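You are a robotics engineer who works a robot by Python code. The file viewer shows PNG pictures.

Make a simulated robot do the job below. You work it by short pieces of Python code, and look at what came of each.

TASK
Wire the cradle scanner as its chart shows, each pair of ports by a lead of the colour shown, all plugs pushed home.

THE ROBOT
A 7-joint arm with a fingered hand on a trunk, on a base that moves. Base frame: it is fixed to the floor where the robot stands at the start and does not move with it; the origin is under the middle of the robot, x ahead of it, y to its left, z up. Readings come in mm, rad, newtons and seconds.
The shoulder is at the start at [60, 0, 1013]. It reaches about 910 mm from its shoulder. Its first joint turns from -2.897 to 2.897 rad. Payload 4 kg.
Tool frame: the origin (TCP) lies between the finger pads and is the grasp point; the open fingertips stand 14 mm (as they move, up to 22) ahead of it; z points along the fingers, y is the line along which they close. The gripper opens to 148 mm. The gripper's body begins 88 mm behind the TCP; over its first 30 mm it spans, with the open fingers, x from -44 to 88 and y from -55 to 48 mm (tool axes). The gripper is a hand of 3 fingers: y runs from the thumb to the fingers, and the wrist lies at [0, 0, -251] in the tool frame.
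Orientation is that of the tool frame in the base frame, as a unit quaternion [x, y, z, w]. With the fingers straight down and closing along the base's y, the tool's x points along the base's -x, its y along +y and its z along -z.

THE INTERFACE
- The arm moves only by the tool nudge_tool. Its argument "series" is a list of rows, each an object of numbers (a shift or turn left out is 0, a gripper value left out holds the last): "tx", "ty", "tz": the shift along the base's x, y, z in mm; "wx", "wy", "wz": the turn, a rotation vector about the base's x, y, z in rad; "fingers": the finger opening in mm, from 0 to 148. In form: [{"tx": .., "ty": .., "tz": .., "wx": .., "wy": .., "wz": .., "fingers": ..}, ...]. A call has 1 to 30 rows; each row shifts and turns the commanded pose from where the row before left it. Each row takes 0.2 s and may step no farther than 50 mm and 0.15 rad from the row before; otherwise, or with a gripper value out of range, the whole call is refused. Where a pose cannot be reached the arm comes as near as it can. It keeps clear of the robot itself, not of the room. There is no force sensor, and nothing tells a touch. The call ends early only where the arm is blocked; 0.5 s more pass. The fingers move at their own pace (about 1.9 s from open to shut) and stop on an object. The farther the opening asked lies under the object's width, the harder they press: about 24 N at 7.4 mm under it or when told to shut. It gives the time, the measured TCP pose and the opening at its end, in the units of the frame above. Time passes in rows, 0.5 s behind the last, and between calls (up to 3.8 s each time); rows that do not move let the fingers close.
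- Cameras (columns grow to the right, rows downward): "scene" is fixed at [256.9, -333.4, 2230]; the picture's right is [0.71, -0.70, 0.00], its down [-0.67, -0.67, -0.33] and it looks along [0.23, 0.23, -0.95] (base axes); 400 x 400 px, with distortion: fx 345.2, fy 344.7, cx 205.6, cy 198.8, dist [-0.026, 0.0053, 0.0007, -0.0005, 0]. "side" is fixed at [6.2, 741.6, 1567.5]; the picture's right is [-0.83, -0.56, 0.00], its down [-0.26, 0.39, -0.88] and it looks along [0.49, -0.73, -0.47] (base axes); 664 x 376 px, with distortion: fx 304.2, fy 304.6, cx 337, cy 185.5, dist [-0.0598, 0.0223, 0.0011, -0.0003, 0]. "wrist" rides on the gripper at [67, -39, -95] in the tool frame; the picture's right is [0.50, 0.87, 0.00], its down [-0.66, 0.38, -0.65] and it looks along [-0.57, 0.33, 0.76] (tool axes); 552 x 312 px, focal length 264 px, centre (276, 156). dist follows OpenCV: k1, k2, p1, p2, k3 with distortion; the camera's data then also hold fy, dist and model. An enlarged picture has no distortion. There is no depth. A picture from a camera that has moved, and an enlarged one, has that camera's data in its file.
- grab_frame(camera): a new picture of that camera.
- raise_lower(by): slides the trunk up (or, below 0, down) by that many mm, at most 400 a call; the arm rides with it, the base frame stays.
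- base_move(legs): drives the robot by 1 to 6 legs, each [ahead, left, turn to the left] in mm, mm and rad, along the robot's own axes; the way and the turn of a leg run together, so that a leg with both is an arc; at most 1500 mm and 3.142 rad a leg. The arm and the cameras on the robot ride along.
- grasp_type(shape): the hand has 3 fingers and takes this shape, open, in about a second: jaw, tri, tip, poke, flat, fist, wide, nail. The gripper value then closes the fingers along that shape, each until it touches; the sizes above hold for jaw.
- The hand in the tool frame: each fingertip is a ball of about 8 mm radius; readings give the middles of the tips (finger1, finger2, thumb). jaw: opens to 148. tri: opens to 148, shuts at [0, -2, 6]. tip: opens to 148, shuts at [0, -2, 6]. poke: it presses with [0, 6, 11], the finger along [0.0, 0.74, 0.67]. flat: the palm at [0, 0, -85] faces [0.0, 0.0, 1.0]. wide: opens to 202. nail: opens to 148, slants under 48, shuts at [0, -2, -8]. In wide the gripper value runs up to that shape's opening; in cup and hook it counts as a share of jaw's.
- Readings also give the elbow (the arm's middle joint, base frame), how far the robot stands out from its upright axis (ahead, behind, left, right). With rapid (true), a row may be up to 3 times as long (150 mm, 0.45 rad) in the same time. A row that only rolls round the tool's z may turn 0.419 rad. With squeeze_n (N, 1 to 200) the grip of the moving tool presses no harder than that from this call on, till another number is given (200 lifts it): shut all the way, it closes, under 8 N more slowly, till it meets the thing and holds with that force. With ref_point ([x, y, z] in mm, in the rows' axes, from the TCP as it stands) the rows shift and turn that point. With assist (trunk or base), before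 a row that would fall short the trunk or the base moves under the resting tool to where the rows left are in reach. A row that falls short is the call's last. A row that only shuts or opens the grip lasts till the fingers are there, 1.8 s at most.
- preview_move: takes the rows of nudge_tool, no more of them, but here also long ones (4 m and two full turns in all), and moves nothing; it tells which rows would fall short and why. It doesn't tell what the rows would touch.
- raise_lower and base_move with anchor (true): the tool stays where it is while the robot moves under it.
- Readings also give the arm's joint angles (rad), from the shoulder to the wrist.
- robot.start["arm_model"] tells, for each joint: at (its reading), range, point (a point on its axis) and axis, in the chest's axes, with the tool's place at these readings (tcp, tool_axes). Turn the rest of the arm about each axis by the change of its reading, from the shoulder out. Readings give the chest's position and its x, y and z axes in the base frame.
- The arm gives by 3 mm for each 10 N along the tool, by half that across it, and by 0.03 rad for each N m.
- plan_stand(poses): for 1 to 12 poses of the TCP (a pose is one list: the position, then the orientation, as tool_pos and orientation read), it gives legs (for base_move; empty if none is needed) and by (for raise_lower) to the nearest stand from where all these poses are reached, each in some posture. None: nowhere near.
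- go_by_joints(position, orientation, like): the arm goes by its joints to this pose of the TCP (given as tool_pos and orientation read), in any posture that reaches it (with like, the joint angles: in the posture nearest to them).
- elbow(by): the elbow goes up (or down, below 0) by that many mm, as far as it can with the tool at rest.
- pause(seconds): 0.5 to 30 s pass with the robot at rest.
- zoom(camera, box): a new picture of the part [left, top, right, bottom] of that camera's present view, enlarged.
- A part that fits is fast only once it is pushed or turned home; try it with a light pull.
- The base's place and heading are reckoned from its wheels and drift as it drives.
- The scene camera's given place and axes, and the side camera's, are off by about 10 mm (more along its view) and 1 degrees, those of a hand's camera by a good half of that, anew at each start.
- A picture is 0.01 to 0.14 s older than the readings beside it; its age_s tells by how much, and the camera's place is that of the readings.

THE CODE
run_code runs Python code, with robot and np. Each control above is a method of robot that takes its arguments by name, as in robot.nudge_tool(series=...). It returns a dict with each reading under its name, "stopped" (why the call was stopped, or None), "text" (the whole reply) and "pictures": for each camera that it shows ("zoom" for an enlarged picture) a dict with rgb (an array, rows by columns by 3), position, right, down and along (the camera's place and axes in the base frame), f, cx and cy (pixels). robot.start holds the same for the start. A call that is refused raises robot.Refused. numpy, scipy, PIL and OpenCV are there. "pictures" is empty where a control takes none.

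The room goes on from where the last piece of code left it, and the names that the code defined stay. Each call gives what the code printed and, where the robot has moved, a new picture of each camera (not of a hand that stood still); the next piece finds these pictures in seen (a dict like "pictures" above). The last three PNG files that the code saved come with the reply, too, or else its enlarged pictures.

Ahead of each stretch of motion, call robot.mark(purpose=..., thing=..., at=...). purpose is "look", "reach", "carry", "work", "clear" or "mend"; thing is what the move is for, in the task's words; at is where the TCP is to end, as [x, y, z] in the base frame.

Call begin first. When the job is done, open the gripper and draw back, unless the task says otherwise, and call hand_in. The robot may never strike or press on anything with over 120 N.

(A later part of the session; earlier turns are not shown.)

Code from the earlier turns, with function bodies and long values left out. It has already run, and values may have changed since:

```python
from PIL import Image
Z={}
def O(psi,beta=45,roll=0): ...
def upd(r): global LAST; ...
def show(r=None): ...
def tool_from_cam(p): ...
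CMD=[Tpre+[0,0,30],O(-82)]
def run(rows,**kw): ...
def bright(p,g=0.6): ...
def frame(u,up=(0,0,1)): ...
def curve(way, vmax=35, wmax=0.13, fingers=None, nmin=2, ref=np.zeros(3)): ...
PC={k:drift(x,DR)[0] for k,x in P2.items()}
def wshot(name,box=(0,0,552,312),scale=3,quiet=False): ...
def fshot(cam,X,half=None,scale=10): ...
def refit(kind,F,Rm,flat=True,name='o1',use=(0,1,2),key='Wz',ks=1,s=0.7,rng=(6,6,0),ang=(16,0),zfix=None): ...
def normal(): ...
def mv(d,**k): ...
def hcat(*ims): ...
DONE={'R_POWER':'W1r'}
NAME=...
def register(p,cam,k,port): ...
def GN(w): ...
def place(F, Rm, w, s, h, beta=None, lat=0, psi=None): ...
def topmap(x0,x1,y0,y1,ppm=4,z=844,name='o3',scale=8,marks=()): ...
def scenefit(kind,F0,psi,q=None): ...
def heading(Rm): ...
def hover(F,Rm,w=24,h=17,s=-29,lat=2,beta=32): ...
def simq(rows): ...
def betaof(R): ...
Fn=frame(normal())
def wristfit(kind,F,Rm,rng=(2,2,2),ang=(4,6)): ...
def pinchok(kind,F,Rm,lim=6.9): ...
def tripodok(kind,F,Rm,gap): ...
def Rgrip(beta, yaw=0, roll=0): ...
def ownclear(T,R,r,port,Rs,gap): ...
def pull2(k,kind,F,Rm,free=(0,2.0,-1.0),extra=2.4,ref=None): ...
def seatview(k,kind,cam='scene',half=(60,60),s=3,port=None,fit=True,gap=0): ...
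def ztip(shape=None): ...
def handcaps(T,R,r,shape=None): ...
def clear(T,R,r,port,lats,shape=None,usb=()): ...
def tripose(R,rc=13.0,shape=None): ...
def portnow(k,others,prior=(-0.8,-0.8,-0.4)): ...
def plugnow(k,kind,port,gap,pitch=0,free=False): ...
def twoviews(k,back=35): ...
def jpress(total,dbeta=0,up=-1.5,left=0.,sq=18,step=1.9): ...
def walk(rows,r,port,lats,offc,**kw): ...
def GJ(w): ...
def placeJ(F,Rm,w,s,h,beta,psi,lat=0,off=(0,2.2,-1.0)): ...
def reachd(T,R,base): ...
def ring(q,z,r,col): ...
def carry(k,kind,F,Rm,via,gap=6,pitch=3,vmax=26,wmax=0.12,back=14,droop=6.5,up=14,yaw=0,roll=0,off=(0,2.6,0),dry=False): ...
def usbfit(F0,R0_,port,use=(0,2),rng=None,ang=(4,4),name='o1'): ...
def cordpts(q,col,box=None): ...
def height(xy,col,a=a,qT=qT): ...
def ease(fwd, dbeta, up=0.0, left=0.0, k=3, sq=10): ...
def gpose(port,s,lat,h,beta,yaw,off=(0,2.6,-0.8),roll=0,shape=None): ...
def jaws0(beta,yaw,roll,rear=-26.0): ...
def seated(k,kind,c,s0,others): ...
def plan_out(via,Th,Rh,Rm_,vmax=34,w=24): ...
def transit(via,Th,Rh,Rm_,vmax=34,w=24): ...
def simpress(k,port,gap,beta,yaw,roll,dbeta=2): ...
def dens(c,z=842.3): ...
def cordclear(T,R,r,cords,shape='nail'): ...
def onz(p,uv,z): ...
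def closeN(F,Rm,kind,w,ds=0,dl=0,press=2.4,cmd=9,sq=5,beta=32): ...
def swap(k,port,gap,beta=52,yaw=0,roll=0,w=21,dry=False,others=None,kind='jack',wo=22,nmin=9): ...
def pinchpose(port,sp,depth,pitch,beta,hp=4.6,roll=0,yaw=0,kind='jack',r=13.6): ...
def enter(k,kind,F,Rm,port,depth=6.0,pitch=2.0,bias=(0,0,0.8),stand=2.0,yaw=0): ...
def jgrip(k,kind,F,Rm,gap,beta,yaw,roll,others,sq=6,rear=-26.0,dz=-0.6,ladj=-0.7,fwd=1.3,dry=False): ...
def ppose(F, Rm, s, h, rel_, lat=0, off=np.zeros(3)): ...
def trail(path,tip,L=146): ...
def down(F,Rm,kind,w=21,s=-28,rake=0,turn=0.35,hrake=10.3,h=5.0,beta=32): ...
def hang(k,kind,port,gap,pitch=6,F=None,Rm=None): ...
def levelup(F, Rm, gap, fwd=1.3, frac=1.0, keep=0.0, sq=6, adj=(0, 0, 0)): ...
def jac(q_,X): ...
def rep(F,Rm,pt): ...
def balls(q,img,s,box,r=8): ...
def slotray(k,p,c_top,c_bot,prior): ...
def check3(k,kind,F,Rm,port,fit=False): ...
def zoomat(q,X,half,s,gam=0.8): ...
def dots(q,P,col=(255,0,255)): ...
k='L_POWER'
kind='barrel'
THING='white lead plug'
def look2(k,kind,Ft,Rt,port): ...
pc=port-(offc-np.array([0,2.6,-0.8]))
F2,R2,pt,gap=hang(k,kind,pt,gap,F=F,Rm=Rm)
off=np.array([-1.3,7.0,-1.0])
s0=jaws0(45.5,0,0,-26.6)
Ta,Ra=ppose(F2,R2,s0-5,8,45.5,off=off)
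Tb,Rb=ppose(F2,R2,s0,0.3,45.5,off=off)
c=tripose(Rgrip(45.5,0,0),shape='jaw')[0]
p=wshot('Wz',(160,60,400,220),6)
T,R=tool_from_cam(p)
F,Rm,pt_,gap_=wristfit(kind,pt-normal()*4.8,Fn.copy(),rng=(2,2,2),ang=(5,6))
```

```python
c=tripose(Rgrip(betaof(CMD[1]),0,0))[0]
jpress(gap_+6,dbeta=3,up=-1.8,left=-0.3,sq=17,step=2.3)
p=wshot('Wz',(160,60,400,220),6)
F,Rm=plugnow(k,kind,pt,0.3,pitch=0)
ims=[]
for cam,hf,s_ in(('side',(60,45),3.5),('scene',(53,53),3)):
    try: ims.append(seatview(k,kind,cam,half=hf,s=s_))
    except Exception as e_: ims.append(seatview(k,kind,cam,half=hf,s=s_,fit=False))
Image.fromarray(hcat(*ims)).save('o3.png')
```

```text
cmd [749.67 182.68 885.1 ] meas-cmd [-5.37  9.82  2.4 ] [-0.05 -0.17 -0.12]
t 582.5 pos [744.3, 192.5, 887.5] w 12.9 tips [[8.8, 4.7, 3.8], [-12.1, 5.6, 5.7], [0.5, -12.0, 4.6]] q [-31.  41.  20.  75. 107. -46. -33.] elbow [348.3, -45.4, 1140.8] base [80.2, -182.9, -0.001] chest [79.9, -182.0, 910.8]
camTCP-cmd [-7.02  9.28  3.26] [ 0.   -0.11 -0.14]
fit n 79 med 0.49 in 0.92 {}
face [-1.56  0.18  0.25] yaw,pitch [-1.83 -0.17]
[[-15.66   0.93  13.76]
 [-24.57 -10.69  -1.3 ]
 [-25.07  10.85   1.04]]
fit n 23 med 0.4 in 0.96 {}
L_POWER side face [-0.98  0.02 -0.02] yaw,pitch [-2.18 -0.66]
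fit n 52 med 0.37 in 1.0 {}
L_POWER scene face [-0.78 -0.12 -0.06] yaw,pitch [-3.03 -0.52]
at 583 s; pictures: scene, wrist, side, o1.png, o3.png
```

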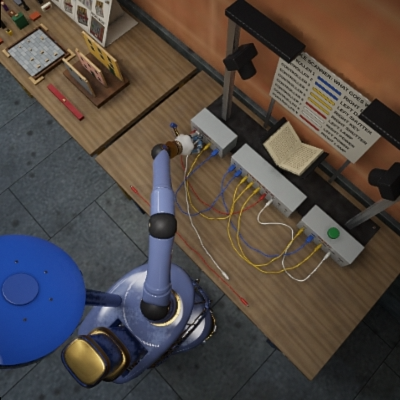

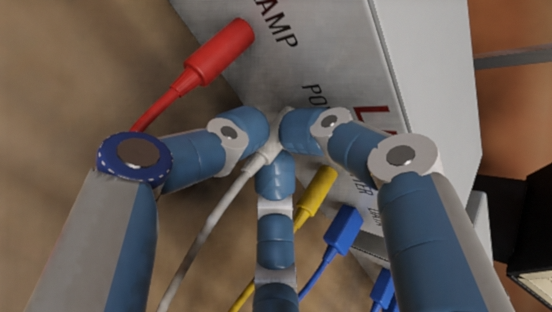

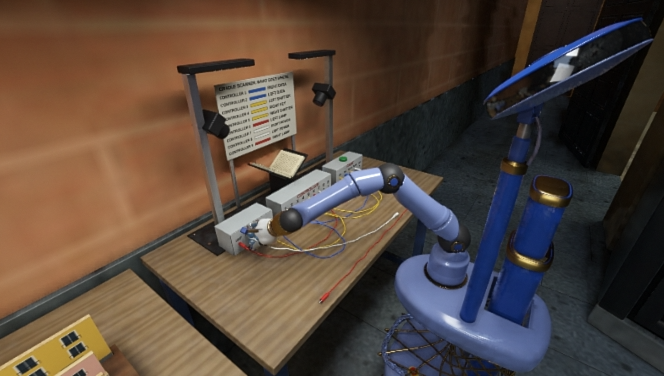

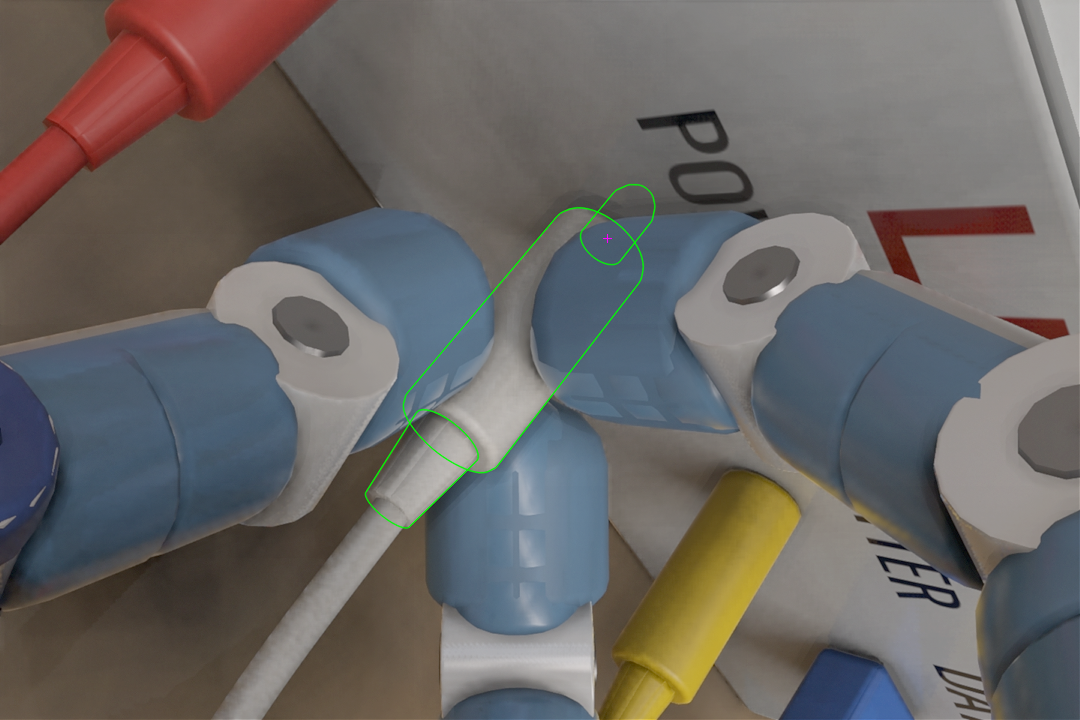

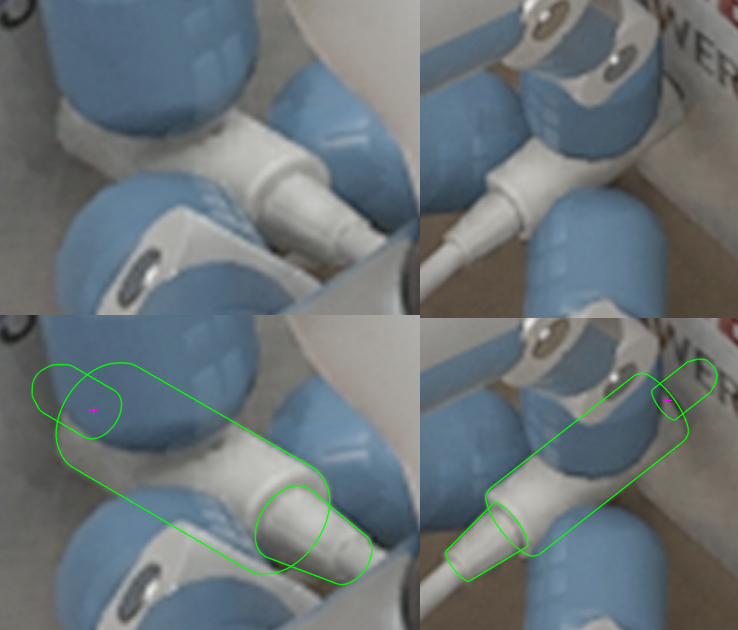

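```python
jpress(3.0,dbeta=1.0,up=-1.2,left=-1.8,sq=20,step=1.5)
p=wshot('Wz',(160,60,400,220),6)
F,Rm=plugnow(k,kind,pt,0.3,pitch=0)
def seat2(k,kind,name='o3'):
    ims=[]
    for cam,hf,s_ in(('side',(60,45),3.5),('scene',(53,53),3)):
        try: ims.append(seatview(k,kind,cam,half=hf,s=s_))
        except Exception as e_: ims.append(seatview(k,kind,cam,half=hf,s=s_,fit=False))
    Image.fromarray(hcat(*ims)).save(name+'.png')
seat2(k,kind)
```

```text
cmd [752.49 180.84 883.9 ] meas-cmd [-5.29  9.76  3.4 ] [ 0.24 -0.08  0.11]
t 583.4 pos [747.2, 190.6, 887.3] w 12.9 tips [[8.8, 4.7, 3.8], [-12.1, 5.6, 5.7], [0.5, -12.0, 4.6]] q [-31.  41.  19.  76. 105. -45. -31.] elbow [348.1, -42.4, 1143.4] base [80.2, -182.9, -0.001] chest [79.4, -182.0, 910.8]
camTCP-cmd [-7.14  9.67  5.19] [ 0.07 -0.01  0.04]
fit n 79 med 0.49 in 0.94 {}
face [ 1.05 -0.4   1.02] yaw,pitch [-0.23 -0.12]
[[-15.58   0.56  13.88]
 [-24.55 -10.82  -1.33]
 [-24.55  10.72   1.05]]
fit n 10 med 0.0 in 1.0 {}
L_POWER side face [ 0.23 -0.    0.  ] yaw,pitch [-0.16  0.01]
fit n 36 med 0.29 in 0.97 {}
L_POWER scene face [ 1.39 -0.08 -0.03] yaw,pitch [-1.11 -0.15]
at 583 s; pictures: scene, wrist, side, o1.png, o3.png
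```

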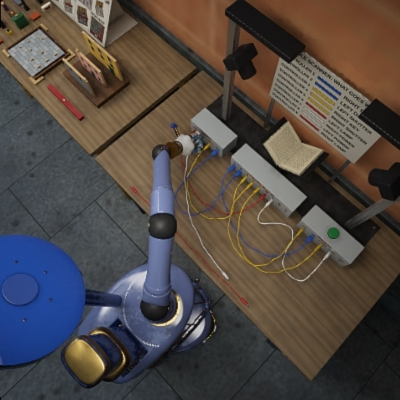

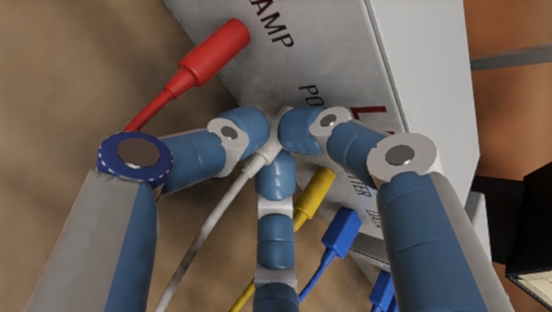

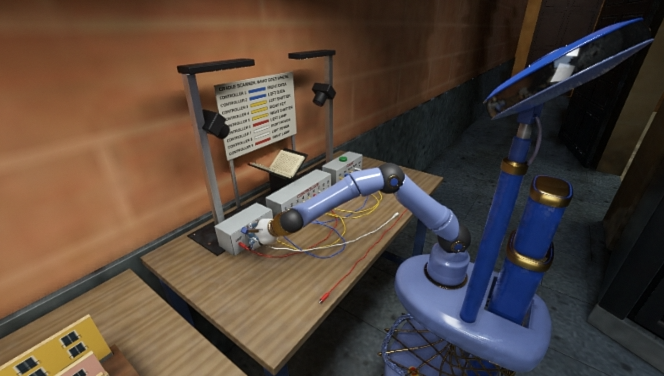

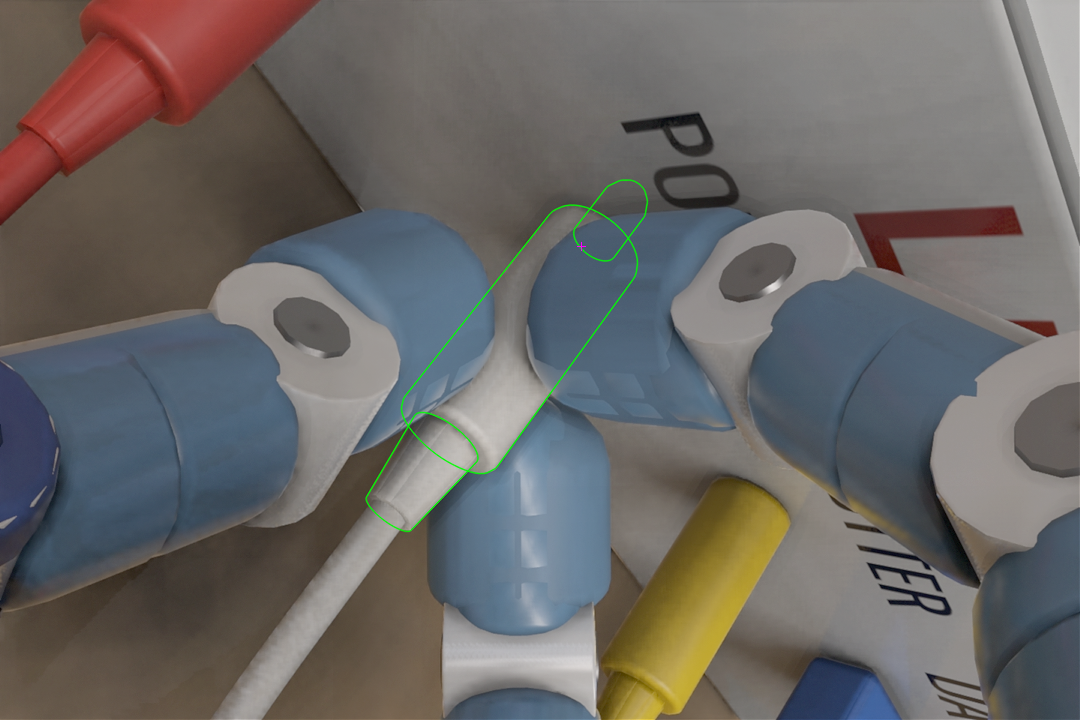

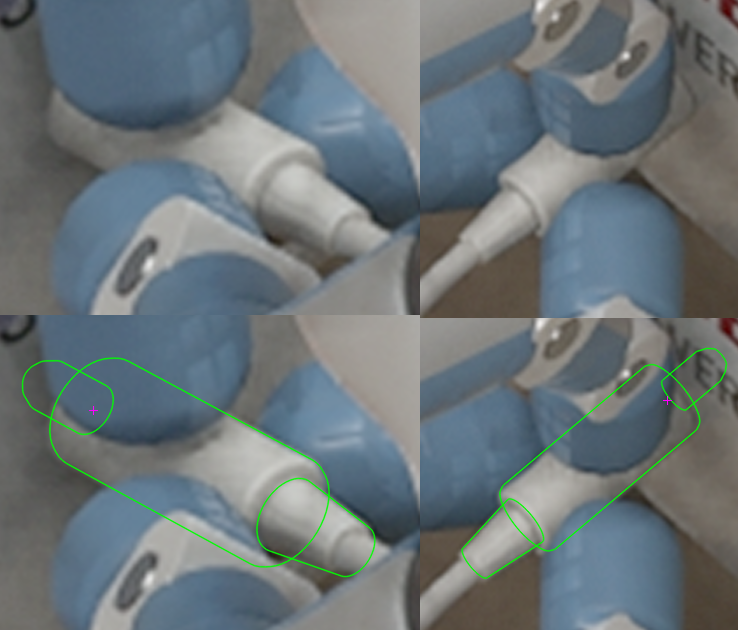

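```python
F1,R1=pull2(k,kind,F,Rm,free=(-0.8,8.0,0.2),extra=2.6)
seat2(k,kind,'o1')
_=topmap(350,790,-620,60,1.7)
```

```text
cmd [744.35 182.58 888.  ] meas-cmd [-0.25  8.12 -0.1 ] [ 0.08 -0.38  0.07]
t 584.4 pos [744.1, 190.7, 887.9] w 12.2 tips [[8.9, 5.8, 5.2], [-11.5, 6.9, 4.5], [0.8, -11.5, 3.3]] q [-32.  41.  19.  76. 105. -45. -30.] elbow [346.4, -44.6, 1145.2] base [80.4, -182.9, -0.003] chest [81.3, -181.9, 910.0]
camTCP-cmd [-0.87  8.64  0.29] [ 0.04 -0.4  -0.11]
fit n 36 med 0.61 in 0.89 {}
L_POWER side face [-4.4   0.15 -0.1 ] yaw,pitch [2.61 1.83]
fit n 31 med 0.41 in 1.0 {}
L_POWER scene face [ 1.01 -0.29 -0.11] yaw,pitch [-0.41  0.01]
at 584 s; pictures: scene, wrist, side, o2.png, o1.png, o3.png
```

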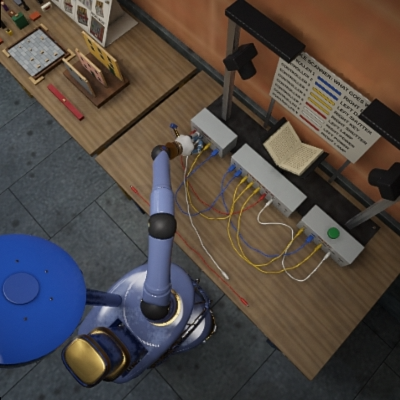

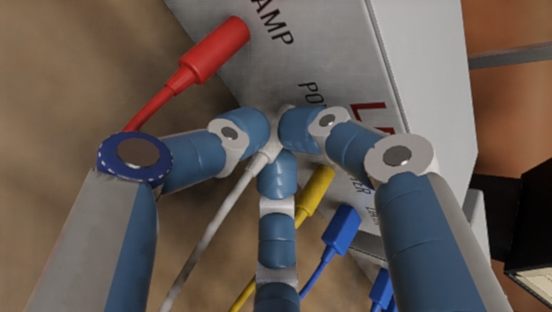

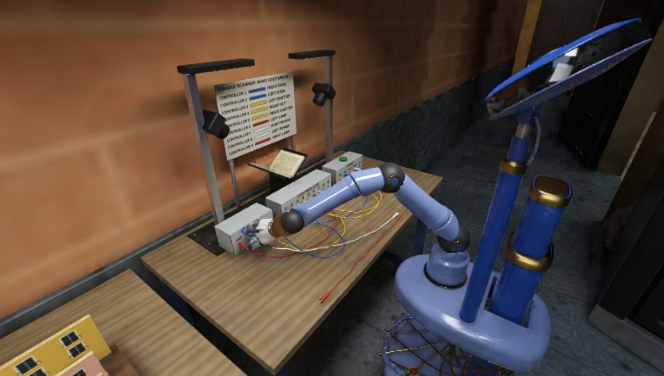

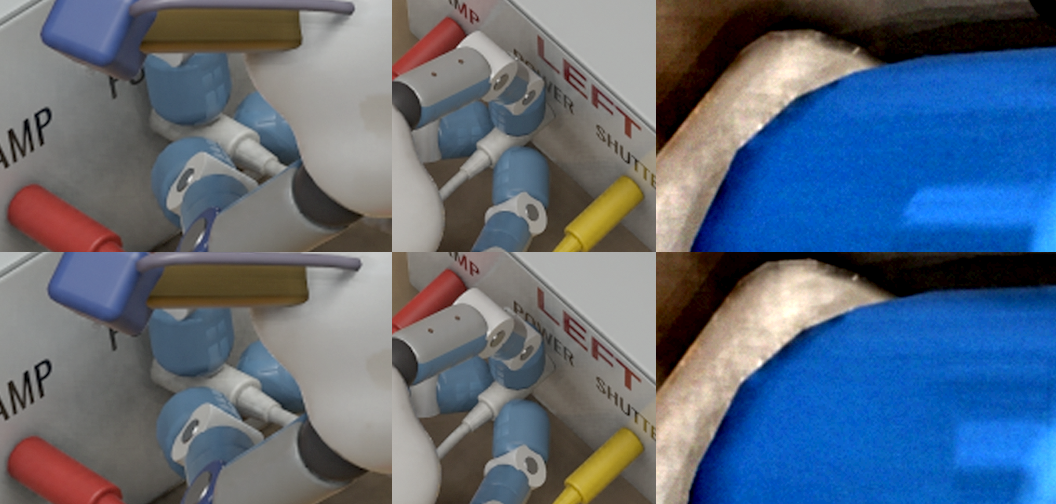

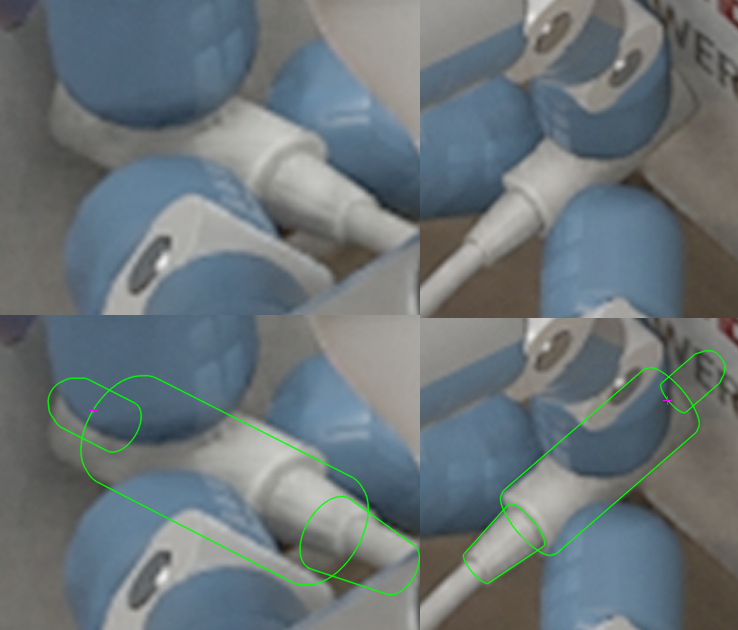

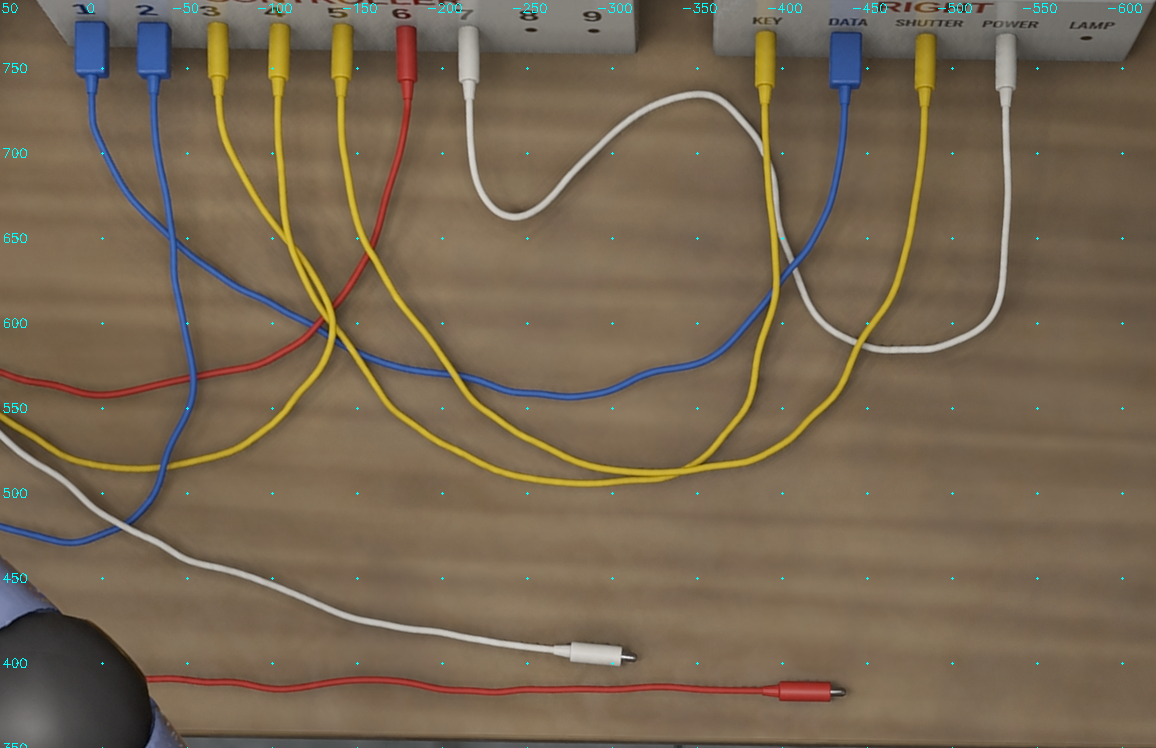

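```python
run([mv((-1.1,0,0)),mv((-1.0,0,0))]); show()
seat2(k,kind,'o1')
_=topmap(350,470,-470,-150,3.5)
Fs,Rs=scenefit('barrel',np.array([404,-305.]),-96)
```

```text
cmd [742.25 182.62 888.  ] meas-cmd [1.35 7.88 0.1 ] [ 0.04 -0.57 -0.04]
t 585.1 pos [743.6, 190.5, 888.1] w 12.2 tips [[8.9, 5.8, 5.2], [-11.5, 6.9, 4.5], [0.8, -11.5, 3.3]] q [-32.  41.  19.  77. 105. -45. -30.] elbow [346.4, -44.6, 1145.2] base [80.3, -182.9, -0.003] chest [81.5, -181.9, 910.1]
fit n 29 med 0.48 in 0.97 {}
L_POWER side face [-3.5   0.16 -0.12] yaw,pitch [2.14 0.3 ]
fit n 32 med 0.43 in 0.91 {}
L_POWER scene face [ 1.19 -0.2  -0.08] yaw,pitch [-0.04 -0.23]
fit n 74 med 0.54 in 1.0 {}
F [ 403.92 -305.47  845.59] psi -95.4
at 585 s; pictures: scene, wrist, side, o1.png, o3.png
```

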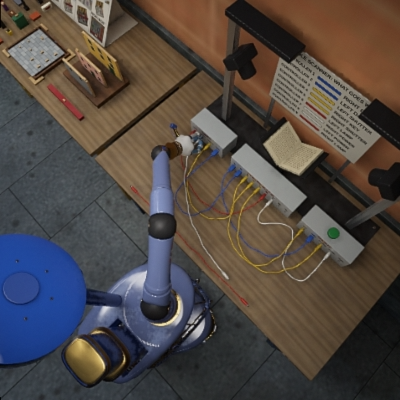

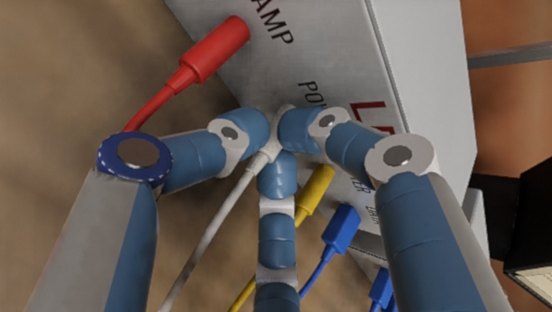

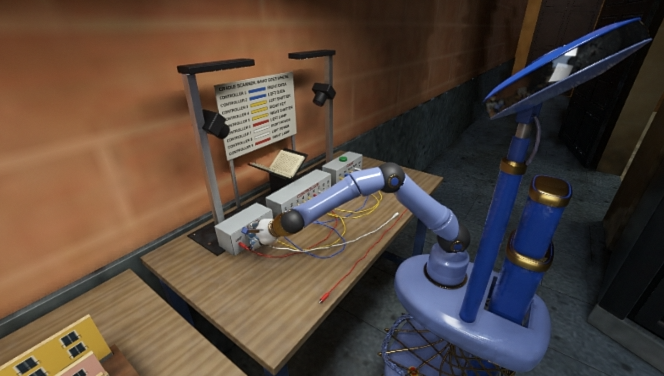

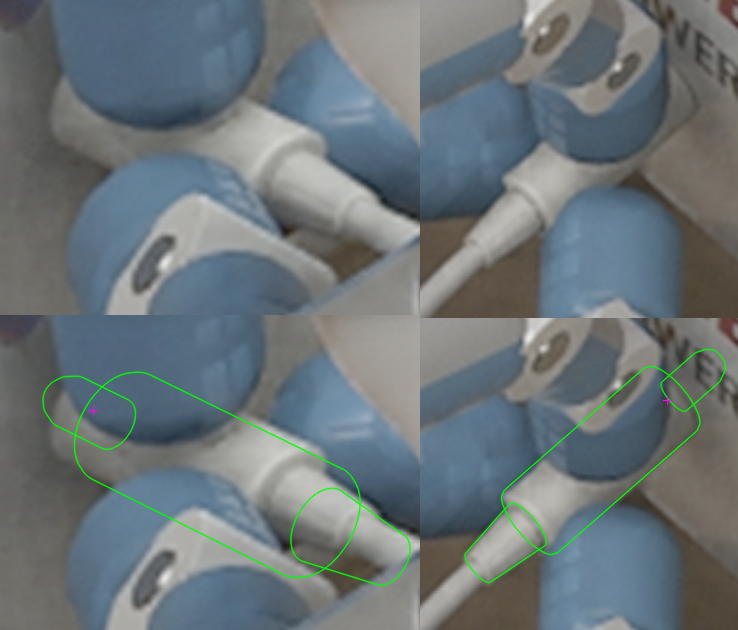

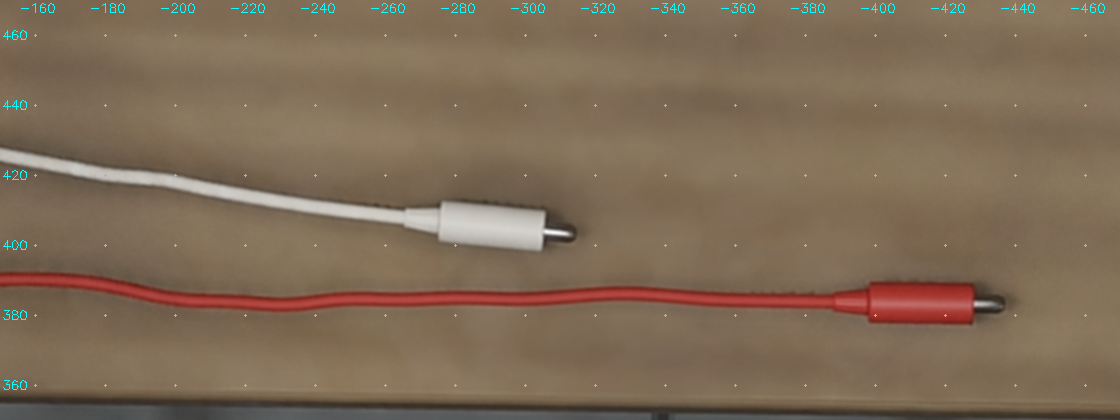

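```python
DONE['L_POWER']='W2l'
red=dens(np.array([[390,-150,842.3],[390,-175,842.3],[384.5,-200,842.3],[383,-230,842.3],[384.5,-260,842.3],[385,-300,842.3],[386.5,-330,842.3],[384,-385,842.3]]))
for rake in (0,10,15,18,21):
    for turn in (0.0,0.35,-0.35):
        R_=O(heading(Rs)+turn*rake,32); G=Fs+Rs[:,0]*-28.5+Rs[:,1]*rake+[0,0,4.2]
        print(rake,turn,cordclear(G-R_@GN(22),R_,18.9,[red]))
T0,R0=CMD[0].copy(),CMD[1].copy(); zt=R0[:,2]
T1=np.array([675,175,940.]); R1=O(-6,42)
Th,Rh=hover(Fs,Rs,w=22,lat=0,h=17,s=-30); Th=Th+np.array([1.5,-1,0])
r1=curve([(T0-zt*20+[0,0,3],R0),(T1,R1)],vmax=24,wmax=0.1)
keep=CMD[0],CMD[1]; CMD[0],CMD[1]=T1,R1; r2=transit([((540,-40,935),O(-45,35))],Th,Rh,Rs,vmax=36,w=22); CMD[0],CMD[1]=keep
q=simq(r1+r2); print(len(r1),len(r2)); print(q[::2].round(0)); print(q[-1].round(0),np.abs(np.diff(q,axis=0)).max()); print(robot.preview_move(series=r1+r2)['text'])
```

```text
0 0.0 ([(-4.1, [0.0, -0.0, 8.0])], 0.5)
0 0.35 ([(-4.1, [0.0, -0.0, 8.0])], 0.5)
0 -0.35 ([(-4.1, [0.0, -0.0, 8.0])], 0.5)
10 0.0 ([(-3.2, [-0.0, -0.0, 9.0])], 0.5)
10 0.35 ([(-3.3, [2.0, -0.0, 8.0])], 0.5)
10 -0.35 ([(-3.2, [1.0, -0.0, 9.0])], 0.5)
15 0.0 ([(-2.7, [2.0, -0.0, 9.0])], 0.5)
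15 0.35 ([(-3.0, [1.0, 0.0, 9.0])], 0.5)
15 -0.35 ([(-2.1, [4.0, 1.0, 9.0])], 0.5)
18 0.0 ([(-1.6, [5.0, 0.0, 9.0])], 0.5)
18 0.35 ([(-2.4, [3.0, 0.0, 9.0])], 0.5)
18 -0.35 ([(-0.3, [8.0, 0.0, 9.0])], 0.5)
21 0.0 ([(0.2, [8.0, 0.0, 9.0])], 0.5)
21 0.35 ([(-1.1, [6.0, 0.0, 9.0])], 0.5)
21 -0.35 ([(2.2, [11.0, 0.0, 9.0])], 0.5)
5 17
[[-31.  38.  19.  79. 106. -45. -30.]
 [-30.  35.  23.  78. 115. -53. -37.]
 [-29.  33.  26.  75. 123. -60. -42.]
 [-28.  27.  25.  84. 125. -62. -34.]
 [-26.  19.  24.  93. 130. -65. -26.]
 [-23.  13.  23. 101. 135. -67. -21.]
 [-20.   6.  21. 109. 140. -69. -17.]
 [-16.  -1.  17. 117. 143. -69. -13.]
 [-12.  -8.  13. 126. 146. -69. -10.]
 [ -7. -10.   7. 131. 146. -67.  -7.]
 [ -3.  -7.   3. 133. 146. -66.  -1.]]
[ -2.  -5.   3. 134. 144. -62.   1.] 6.096538516531638
every row is in reach
fingertips at the last pose, as now bent (base frame): [[406.0, -292.0, 860.0], [396.0, -277.0, 852.0], [418.0, -279.0, 853.0]]
at 585 s; pictures: scene, wrist, side
```

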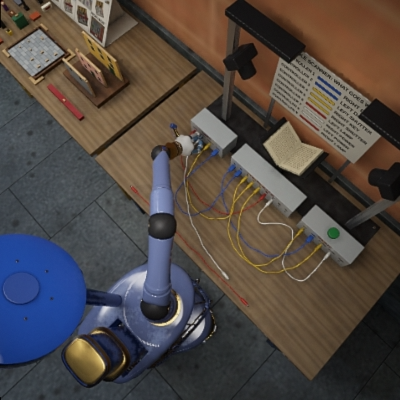

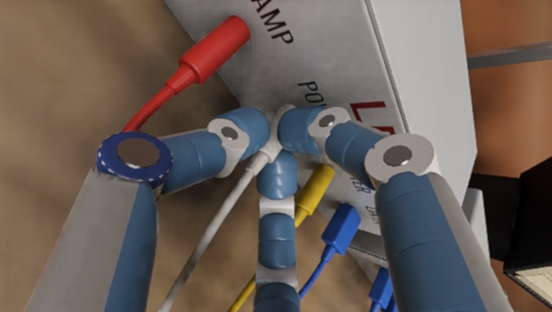

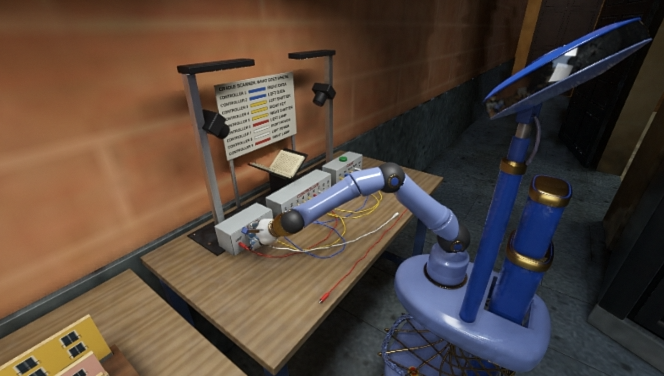

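```python
robot.mark(purpose='clear',thing='white lead plug in '+NAME[k],at=T1.tolist())
run([mv((0.6,0,0),fingers=22),{}]+curve([(T0-zt*20+[0,0,3]-Fn@np.array([0.6,0,0]),R0),(T1-Fn@np.array([0.6,0,0]),R1)],vmax=24,wmax=0.1))
k='C8'; kind='barrel'; THING='white lead plug'
robot.mark(purpose='reach',thing='other plug of the white lead',at=Th.tolist())
upd(robot.grasp_type(shape='nail'))
rows=transit([((540,-40,935),O(-45,35))],Th,Rh,Rs,vmax=36,w=22); q=simq(rows); t=robot.preview_move(series=rows)['text']; print(q[-1].round(0),np.abs(np.diff(q,axis=0)).max())
if 'every row' in t and q[:,4].max()<164:
    run(rows); show(); wshot('Wz',(160,60,400,220),6)
    F,Rm=refit(kind,Fs+[1,0,0],Rs,rng=(4,4,0),ang=(4,0),zfix=845.8)
    for kk,kd in(('L_POWER','barrel'),('L_LAMP','barrel'),('L_SHUT','jack')):
        for cam in('scene','side'): _=seatview(kk,kd,cam)
else: print(t)
```

```text
cmd [675. 175. 940.] meas-cmd [ 1.6  7.8 -1.1] [-0.15 -0.03  0.32]
[ -1.  -5.   4. 134. 144. -62.   0.] 5.481529491777465
cmd [ 407.07 -288.91  860.65] meas-cmd [ 2.83  8.01 -2.35] [ 0.03  0.02 -0.09]
t 592.8 pos [409.9, -280.9, 858.3] w 21.4 tips [[16.5, 9.7, -7.9], [-15.1, 9.2, -8.6], [-0.4, -19.6, -7.9]] q [ -2.  -4.   5. 134. 145. -63.   2.] elbow [153.8, -179.4, 1250.7] base [80.3, -182.9, -0.001] chest [81.4, -181.8, 910.1]
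camTCP-cmd [ 1.8   8.41 -1.32] [ 0.05  0.2  -0.1 ]
fit n 136 med 0.36 in 0.9 {}
F [ 403.27 -305.1   845.99] u [-0.1  -0.99 -0.  ] psi -95.8
[[-13.05   3.07  30.15]
 [-36.74 -12.46  16.12]
 [-37.94  19.82  14.53]]
fit n 71 med 0.38 in 0.99 {}
L_POWER scene face [-0.21 -0.29 -0.13] yaw,pitch [ 1.61 -0.79]
fit n 76 med 0.41 in 1.0 {}
L_POWER side face [-0.87  0.02 -0.04] yaw,pitch [-0.86 -0.08]
fit n 72 med 0.04 in 1.0 {}
L_LAMP scene face [-0.18 -0.29 -0.13] yaw,pitch [1.42 0.16]
fit n 79 med 0.23 in 1.0 {}
L_LAMP side face [-0.71  0.17 -0.14] yaw,pitch [-1.14  1.81]
fit n 73 med 0.03 in 1.0 {}
L_SHUT scene face [ 0.13 -0.09 -0.05] yaw,pitch [ 1.46 -0.46]
fit n 76 med 0.02 in 1.0 {}
L_SHUT side face [-0.33 -0.01 -0.  ] yaw,pitch [-0.11 -0.09]
at 593 s; pictures: scene, wrist, side, o1.png
```

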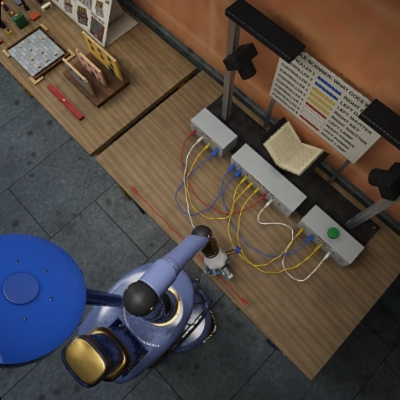

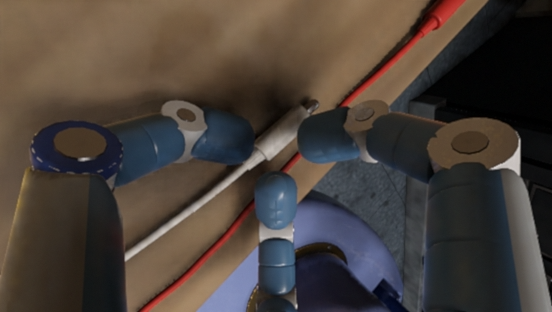

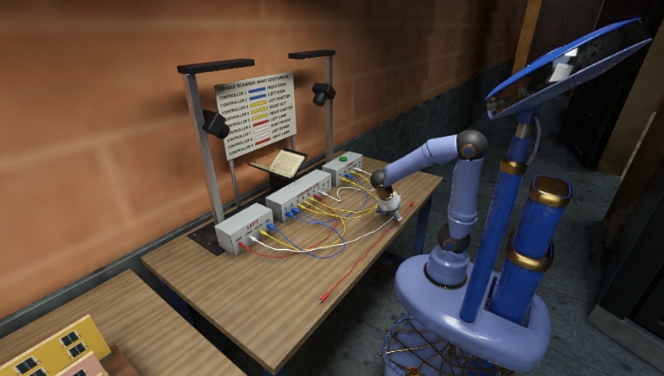

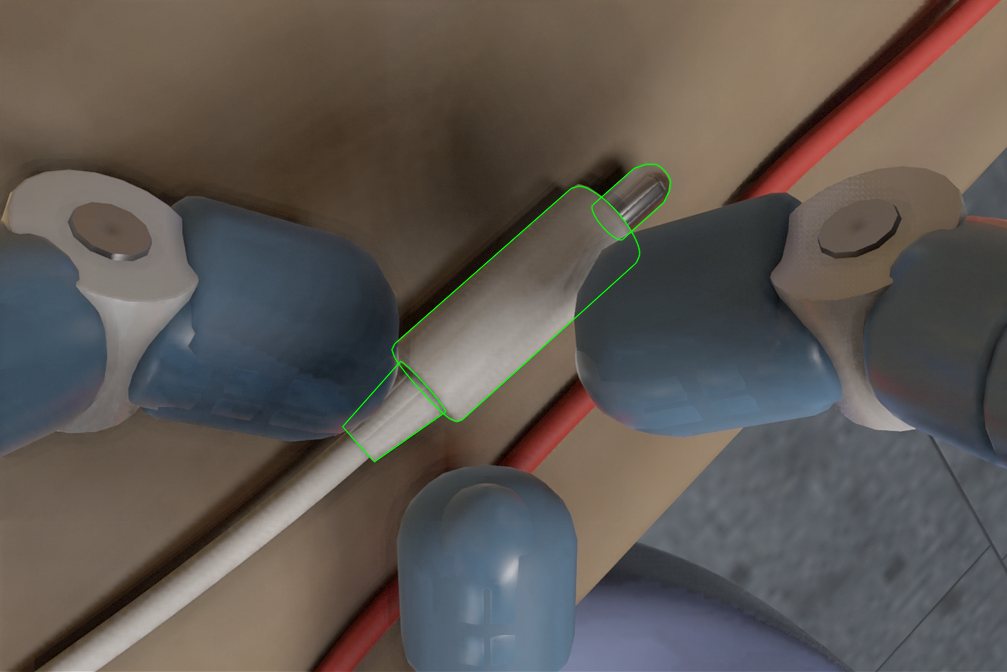

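```python
def closeups(ks,name='o3',cams=('scene','side')):
    rows_=[]
    for cam in cams:
        ims=[]
        for kk in ks:
            q=register(fshot(cam,PC[kk]-normal()*8,half=(6,6),scale=24),cam,kk,PC[kk]); ims.append(bright(q,0.8)['rgb'])
        rows_.append(hcat(*ims))
    w=min(r.shape[1] for r in rows_); Image.fromarray(np.vstack([r[:,:w] for r in rows_])).save(name+'.png')
closeups(['L_LAMP','L_POWER','C6','C7'])
```

```text
at 593 s; pictures: o3.png
```

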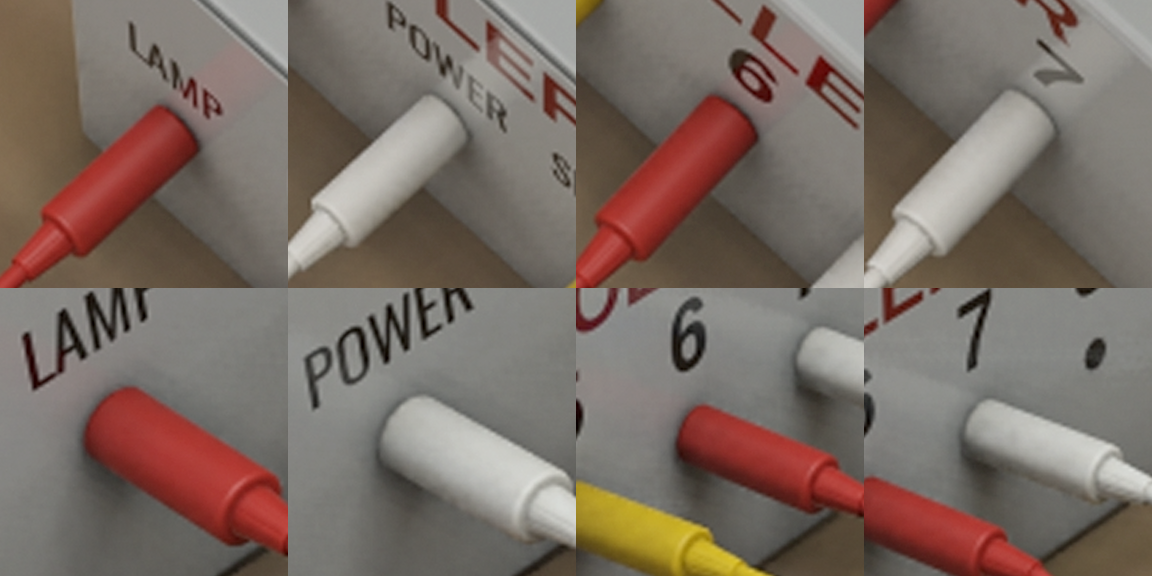

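```python
robot.mark(purpose='reach',thing='other plug of the white lead',at=place(F,Rm,22,-29.5,5,beta=32,lat=22)[0].tolist())
F,Rm=down(F,Rm,kind,w=22,s=-29.5,rake=22,turn=0.35)
```

```text
cmd [ 426.74 -298.72  850.43] meas-cmd [ 1.96  8.12 -2.53] [-0.04  0.13 -0.44]
t 594.5 pos [428.7, -290.6, 847.9] w 21.4 tips [[16.5, 9.7, -7.9], [-15.1, 9.2, -8.6], [-0.4, -19.6, -7.9]] q [ -2.  -3.   4. 135. 141. -57.  -2.] elbow [158.5, -181.2, 1250.4] base [80.3, -182.9, -0.001] chest [81.4, -181.9, 910.1]
camTCP-cmd [ 0.28  8.29 -1.31] [-0.2   0.24 -0.4 ]
fit n 142 med 0.04 in 0.95 {}
F [ 421.33 -308.23  845.48] u [-0.08 -1.    0.  ] psi -94.3
[[ -6.23   5.43  20.53]
 [-28.25 -12.33   6.44]
 [-32.65  19.68   4.94]]
at 595 s; pictures: scene, wrist, side, o1.png
```

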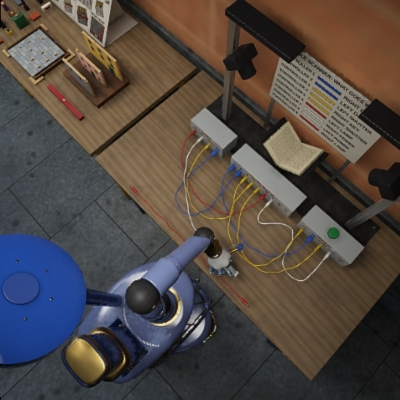

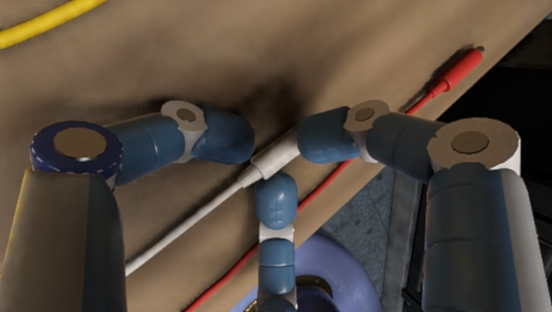

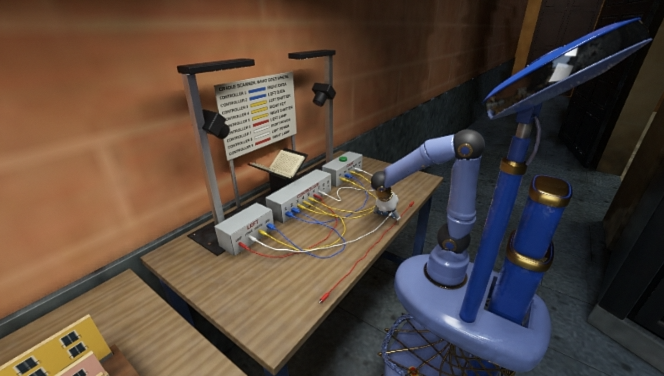

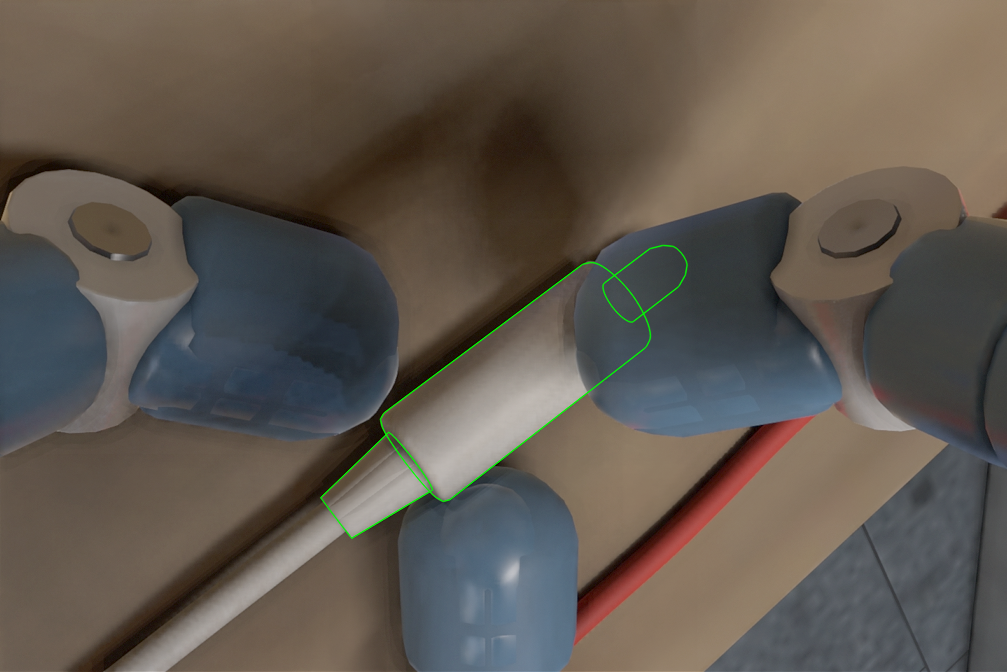

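```python
Tp,Rp=place(F,Rm,22,-28.6,4.3,beta=32,lat=1.5)
run(curve([(Tp,Rp)],vmax=3,wmax=0.06)); show(); wshot('Wz',(160,60,400,220),6)
F,Rm=refit(kind,F,Rm,rng=(2,2,0),ang=(4,0),zfix=845.7)
```

```text
cmd [ 423.78 -300.44  849.11] meas-cmd [ 1.12  8.64 -1.31] [-0.21 -0.05  0.04]
t 595.4 pos [424.9, -291.8, 847.8] w 21.4 tips [[16.5, 9.7, -7.9], [-15.1, 9.2, -8.6], [-0.4, -19.6, -7.9]] q [ -1.  -2.   3. 133. 142. -59.   1.] elbow [167.6, -178.8, 1247.6] base [80.3, -182.9, -0.001] chest [81.5, -181.9, 910.1]
camTCP-cmd [ 1.6   9.2  -0.68] [-0.15 -0.03  0.03]
fit n 161 med 0.02 in 0.93 {}
F [ 421.86 -307.32  845.77] u [-0.07 -1.   -0.  ] psi -94.0
[[ -4.25   2.17  19.49]
 [-28.01 -13.18   5.38]
 [-29.13  19.12   4.06]]
at 596 s; pictures: scene, wrist, side, o1.png
```

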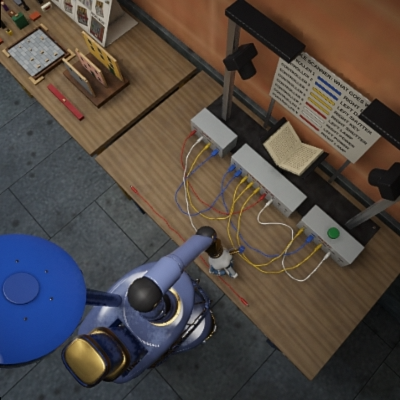

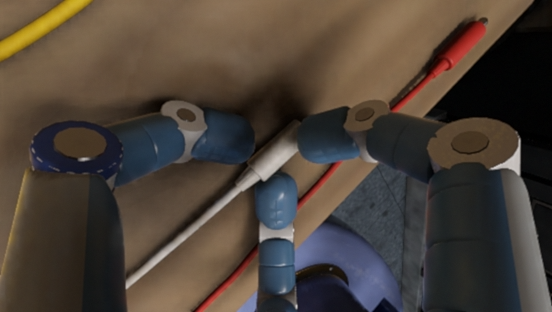

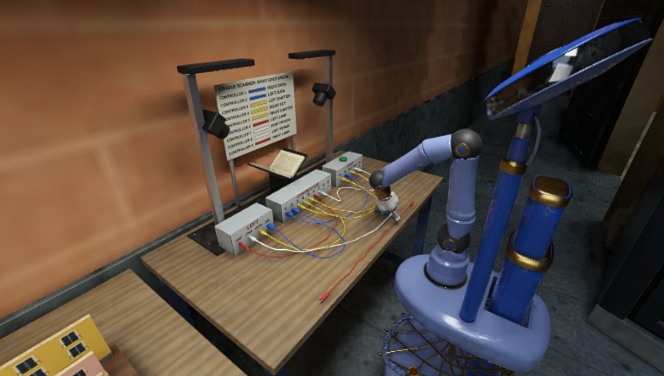

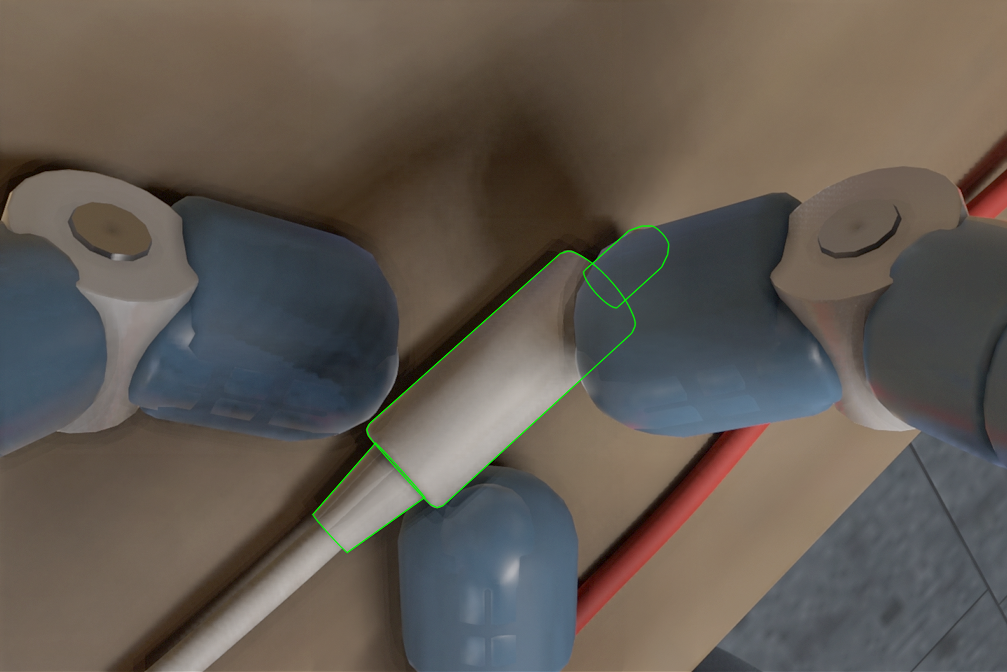

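```python
Fk,Rk=F.copy(),Rm.copy()
F,Rm=closeN(F+Rm[:,1]*1.8,Rm,kind,22,ds=-0.3,dl=-0.8,press=2.2)
F,Rm=refit(kind,Fk+Rk[:,1]*1.8,Rk,rng=(2,2,0),ang=(4,0),zfix=845.7); pinchok(kind,F,Rm)
```

```text
cmd [ 423.   -300.08  845.92] meas-cmd [ 0.    8.58 -0.02] [-0.21 -0.05  0.04]
t 597.0 pos [423.0, -291.5, 845.9] w 13.1 tips [[10.4, 6.0, -11.2], [-12.0, 7.7, -9.1], [0.0, -14.4, -9.1]] q [ -1.  -2.   3. 134. 142. -59.   1.] elbow [167.6, -178.8, 1247.6] base [80.3, -182.9, -0.001] chest [81.2, -181.8, 910.1]
camTCP-cmd [0.22 8.23 1.12] [-0.13  0.06  0.08]
fit n 127 med 0.85 in 0.7 {}
F [ 423.75 -307.76  846.1 ] u [-0.06 -1.   -0.  ] psi -93.7
[[-11.58  -1.61  16.79]
 [-26.25 -14.19   5.15]
 [-26.73  10.95   4.89]]
fit n 128 med 0.52 in 0.86 {}
F [ 422.46 -307.62  846.31] u [-0.07 -1.   -0.  ] psi -94.0
[[-11.56  -0.38  16.55]
 [-26.14 -13.04   4.88]
 [-26.74  12.1    4.62]]
pinch ok True
at 597 s; pictures: scene, wrist, side, o1.png
```

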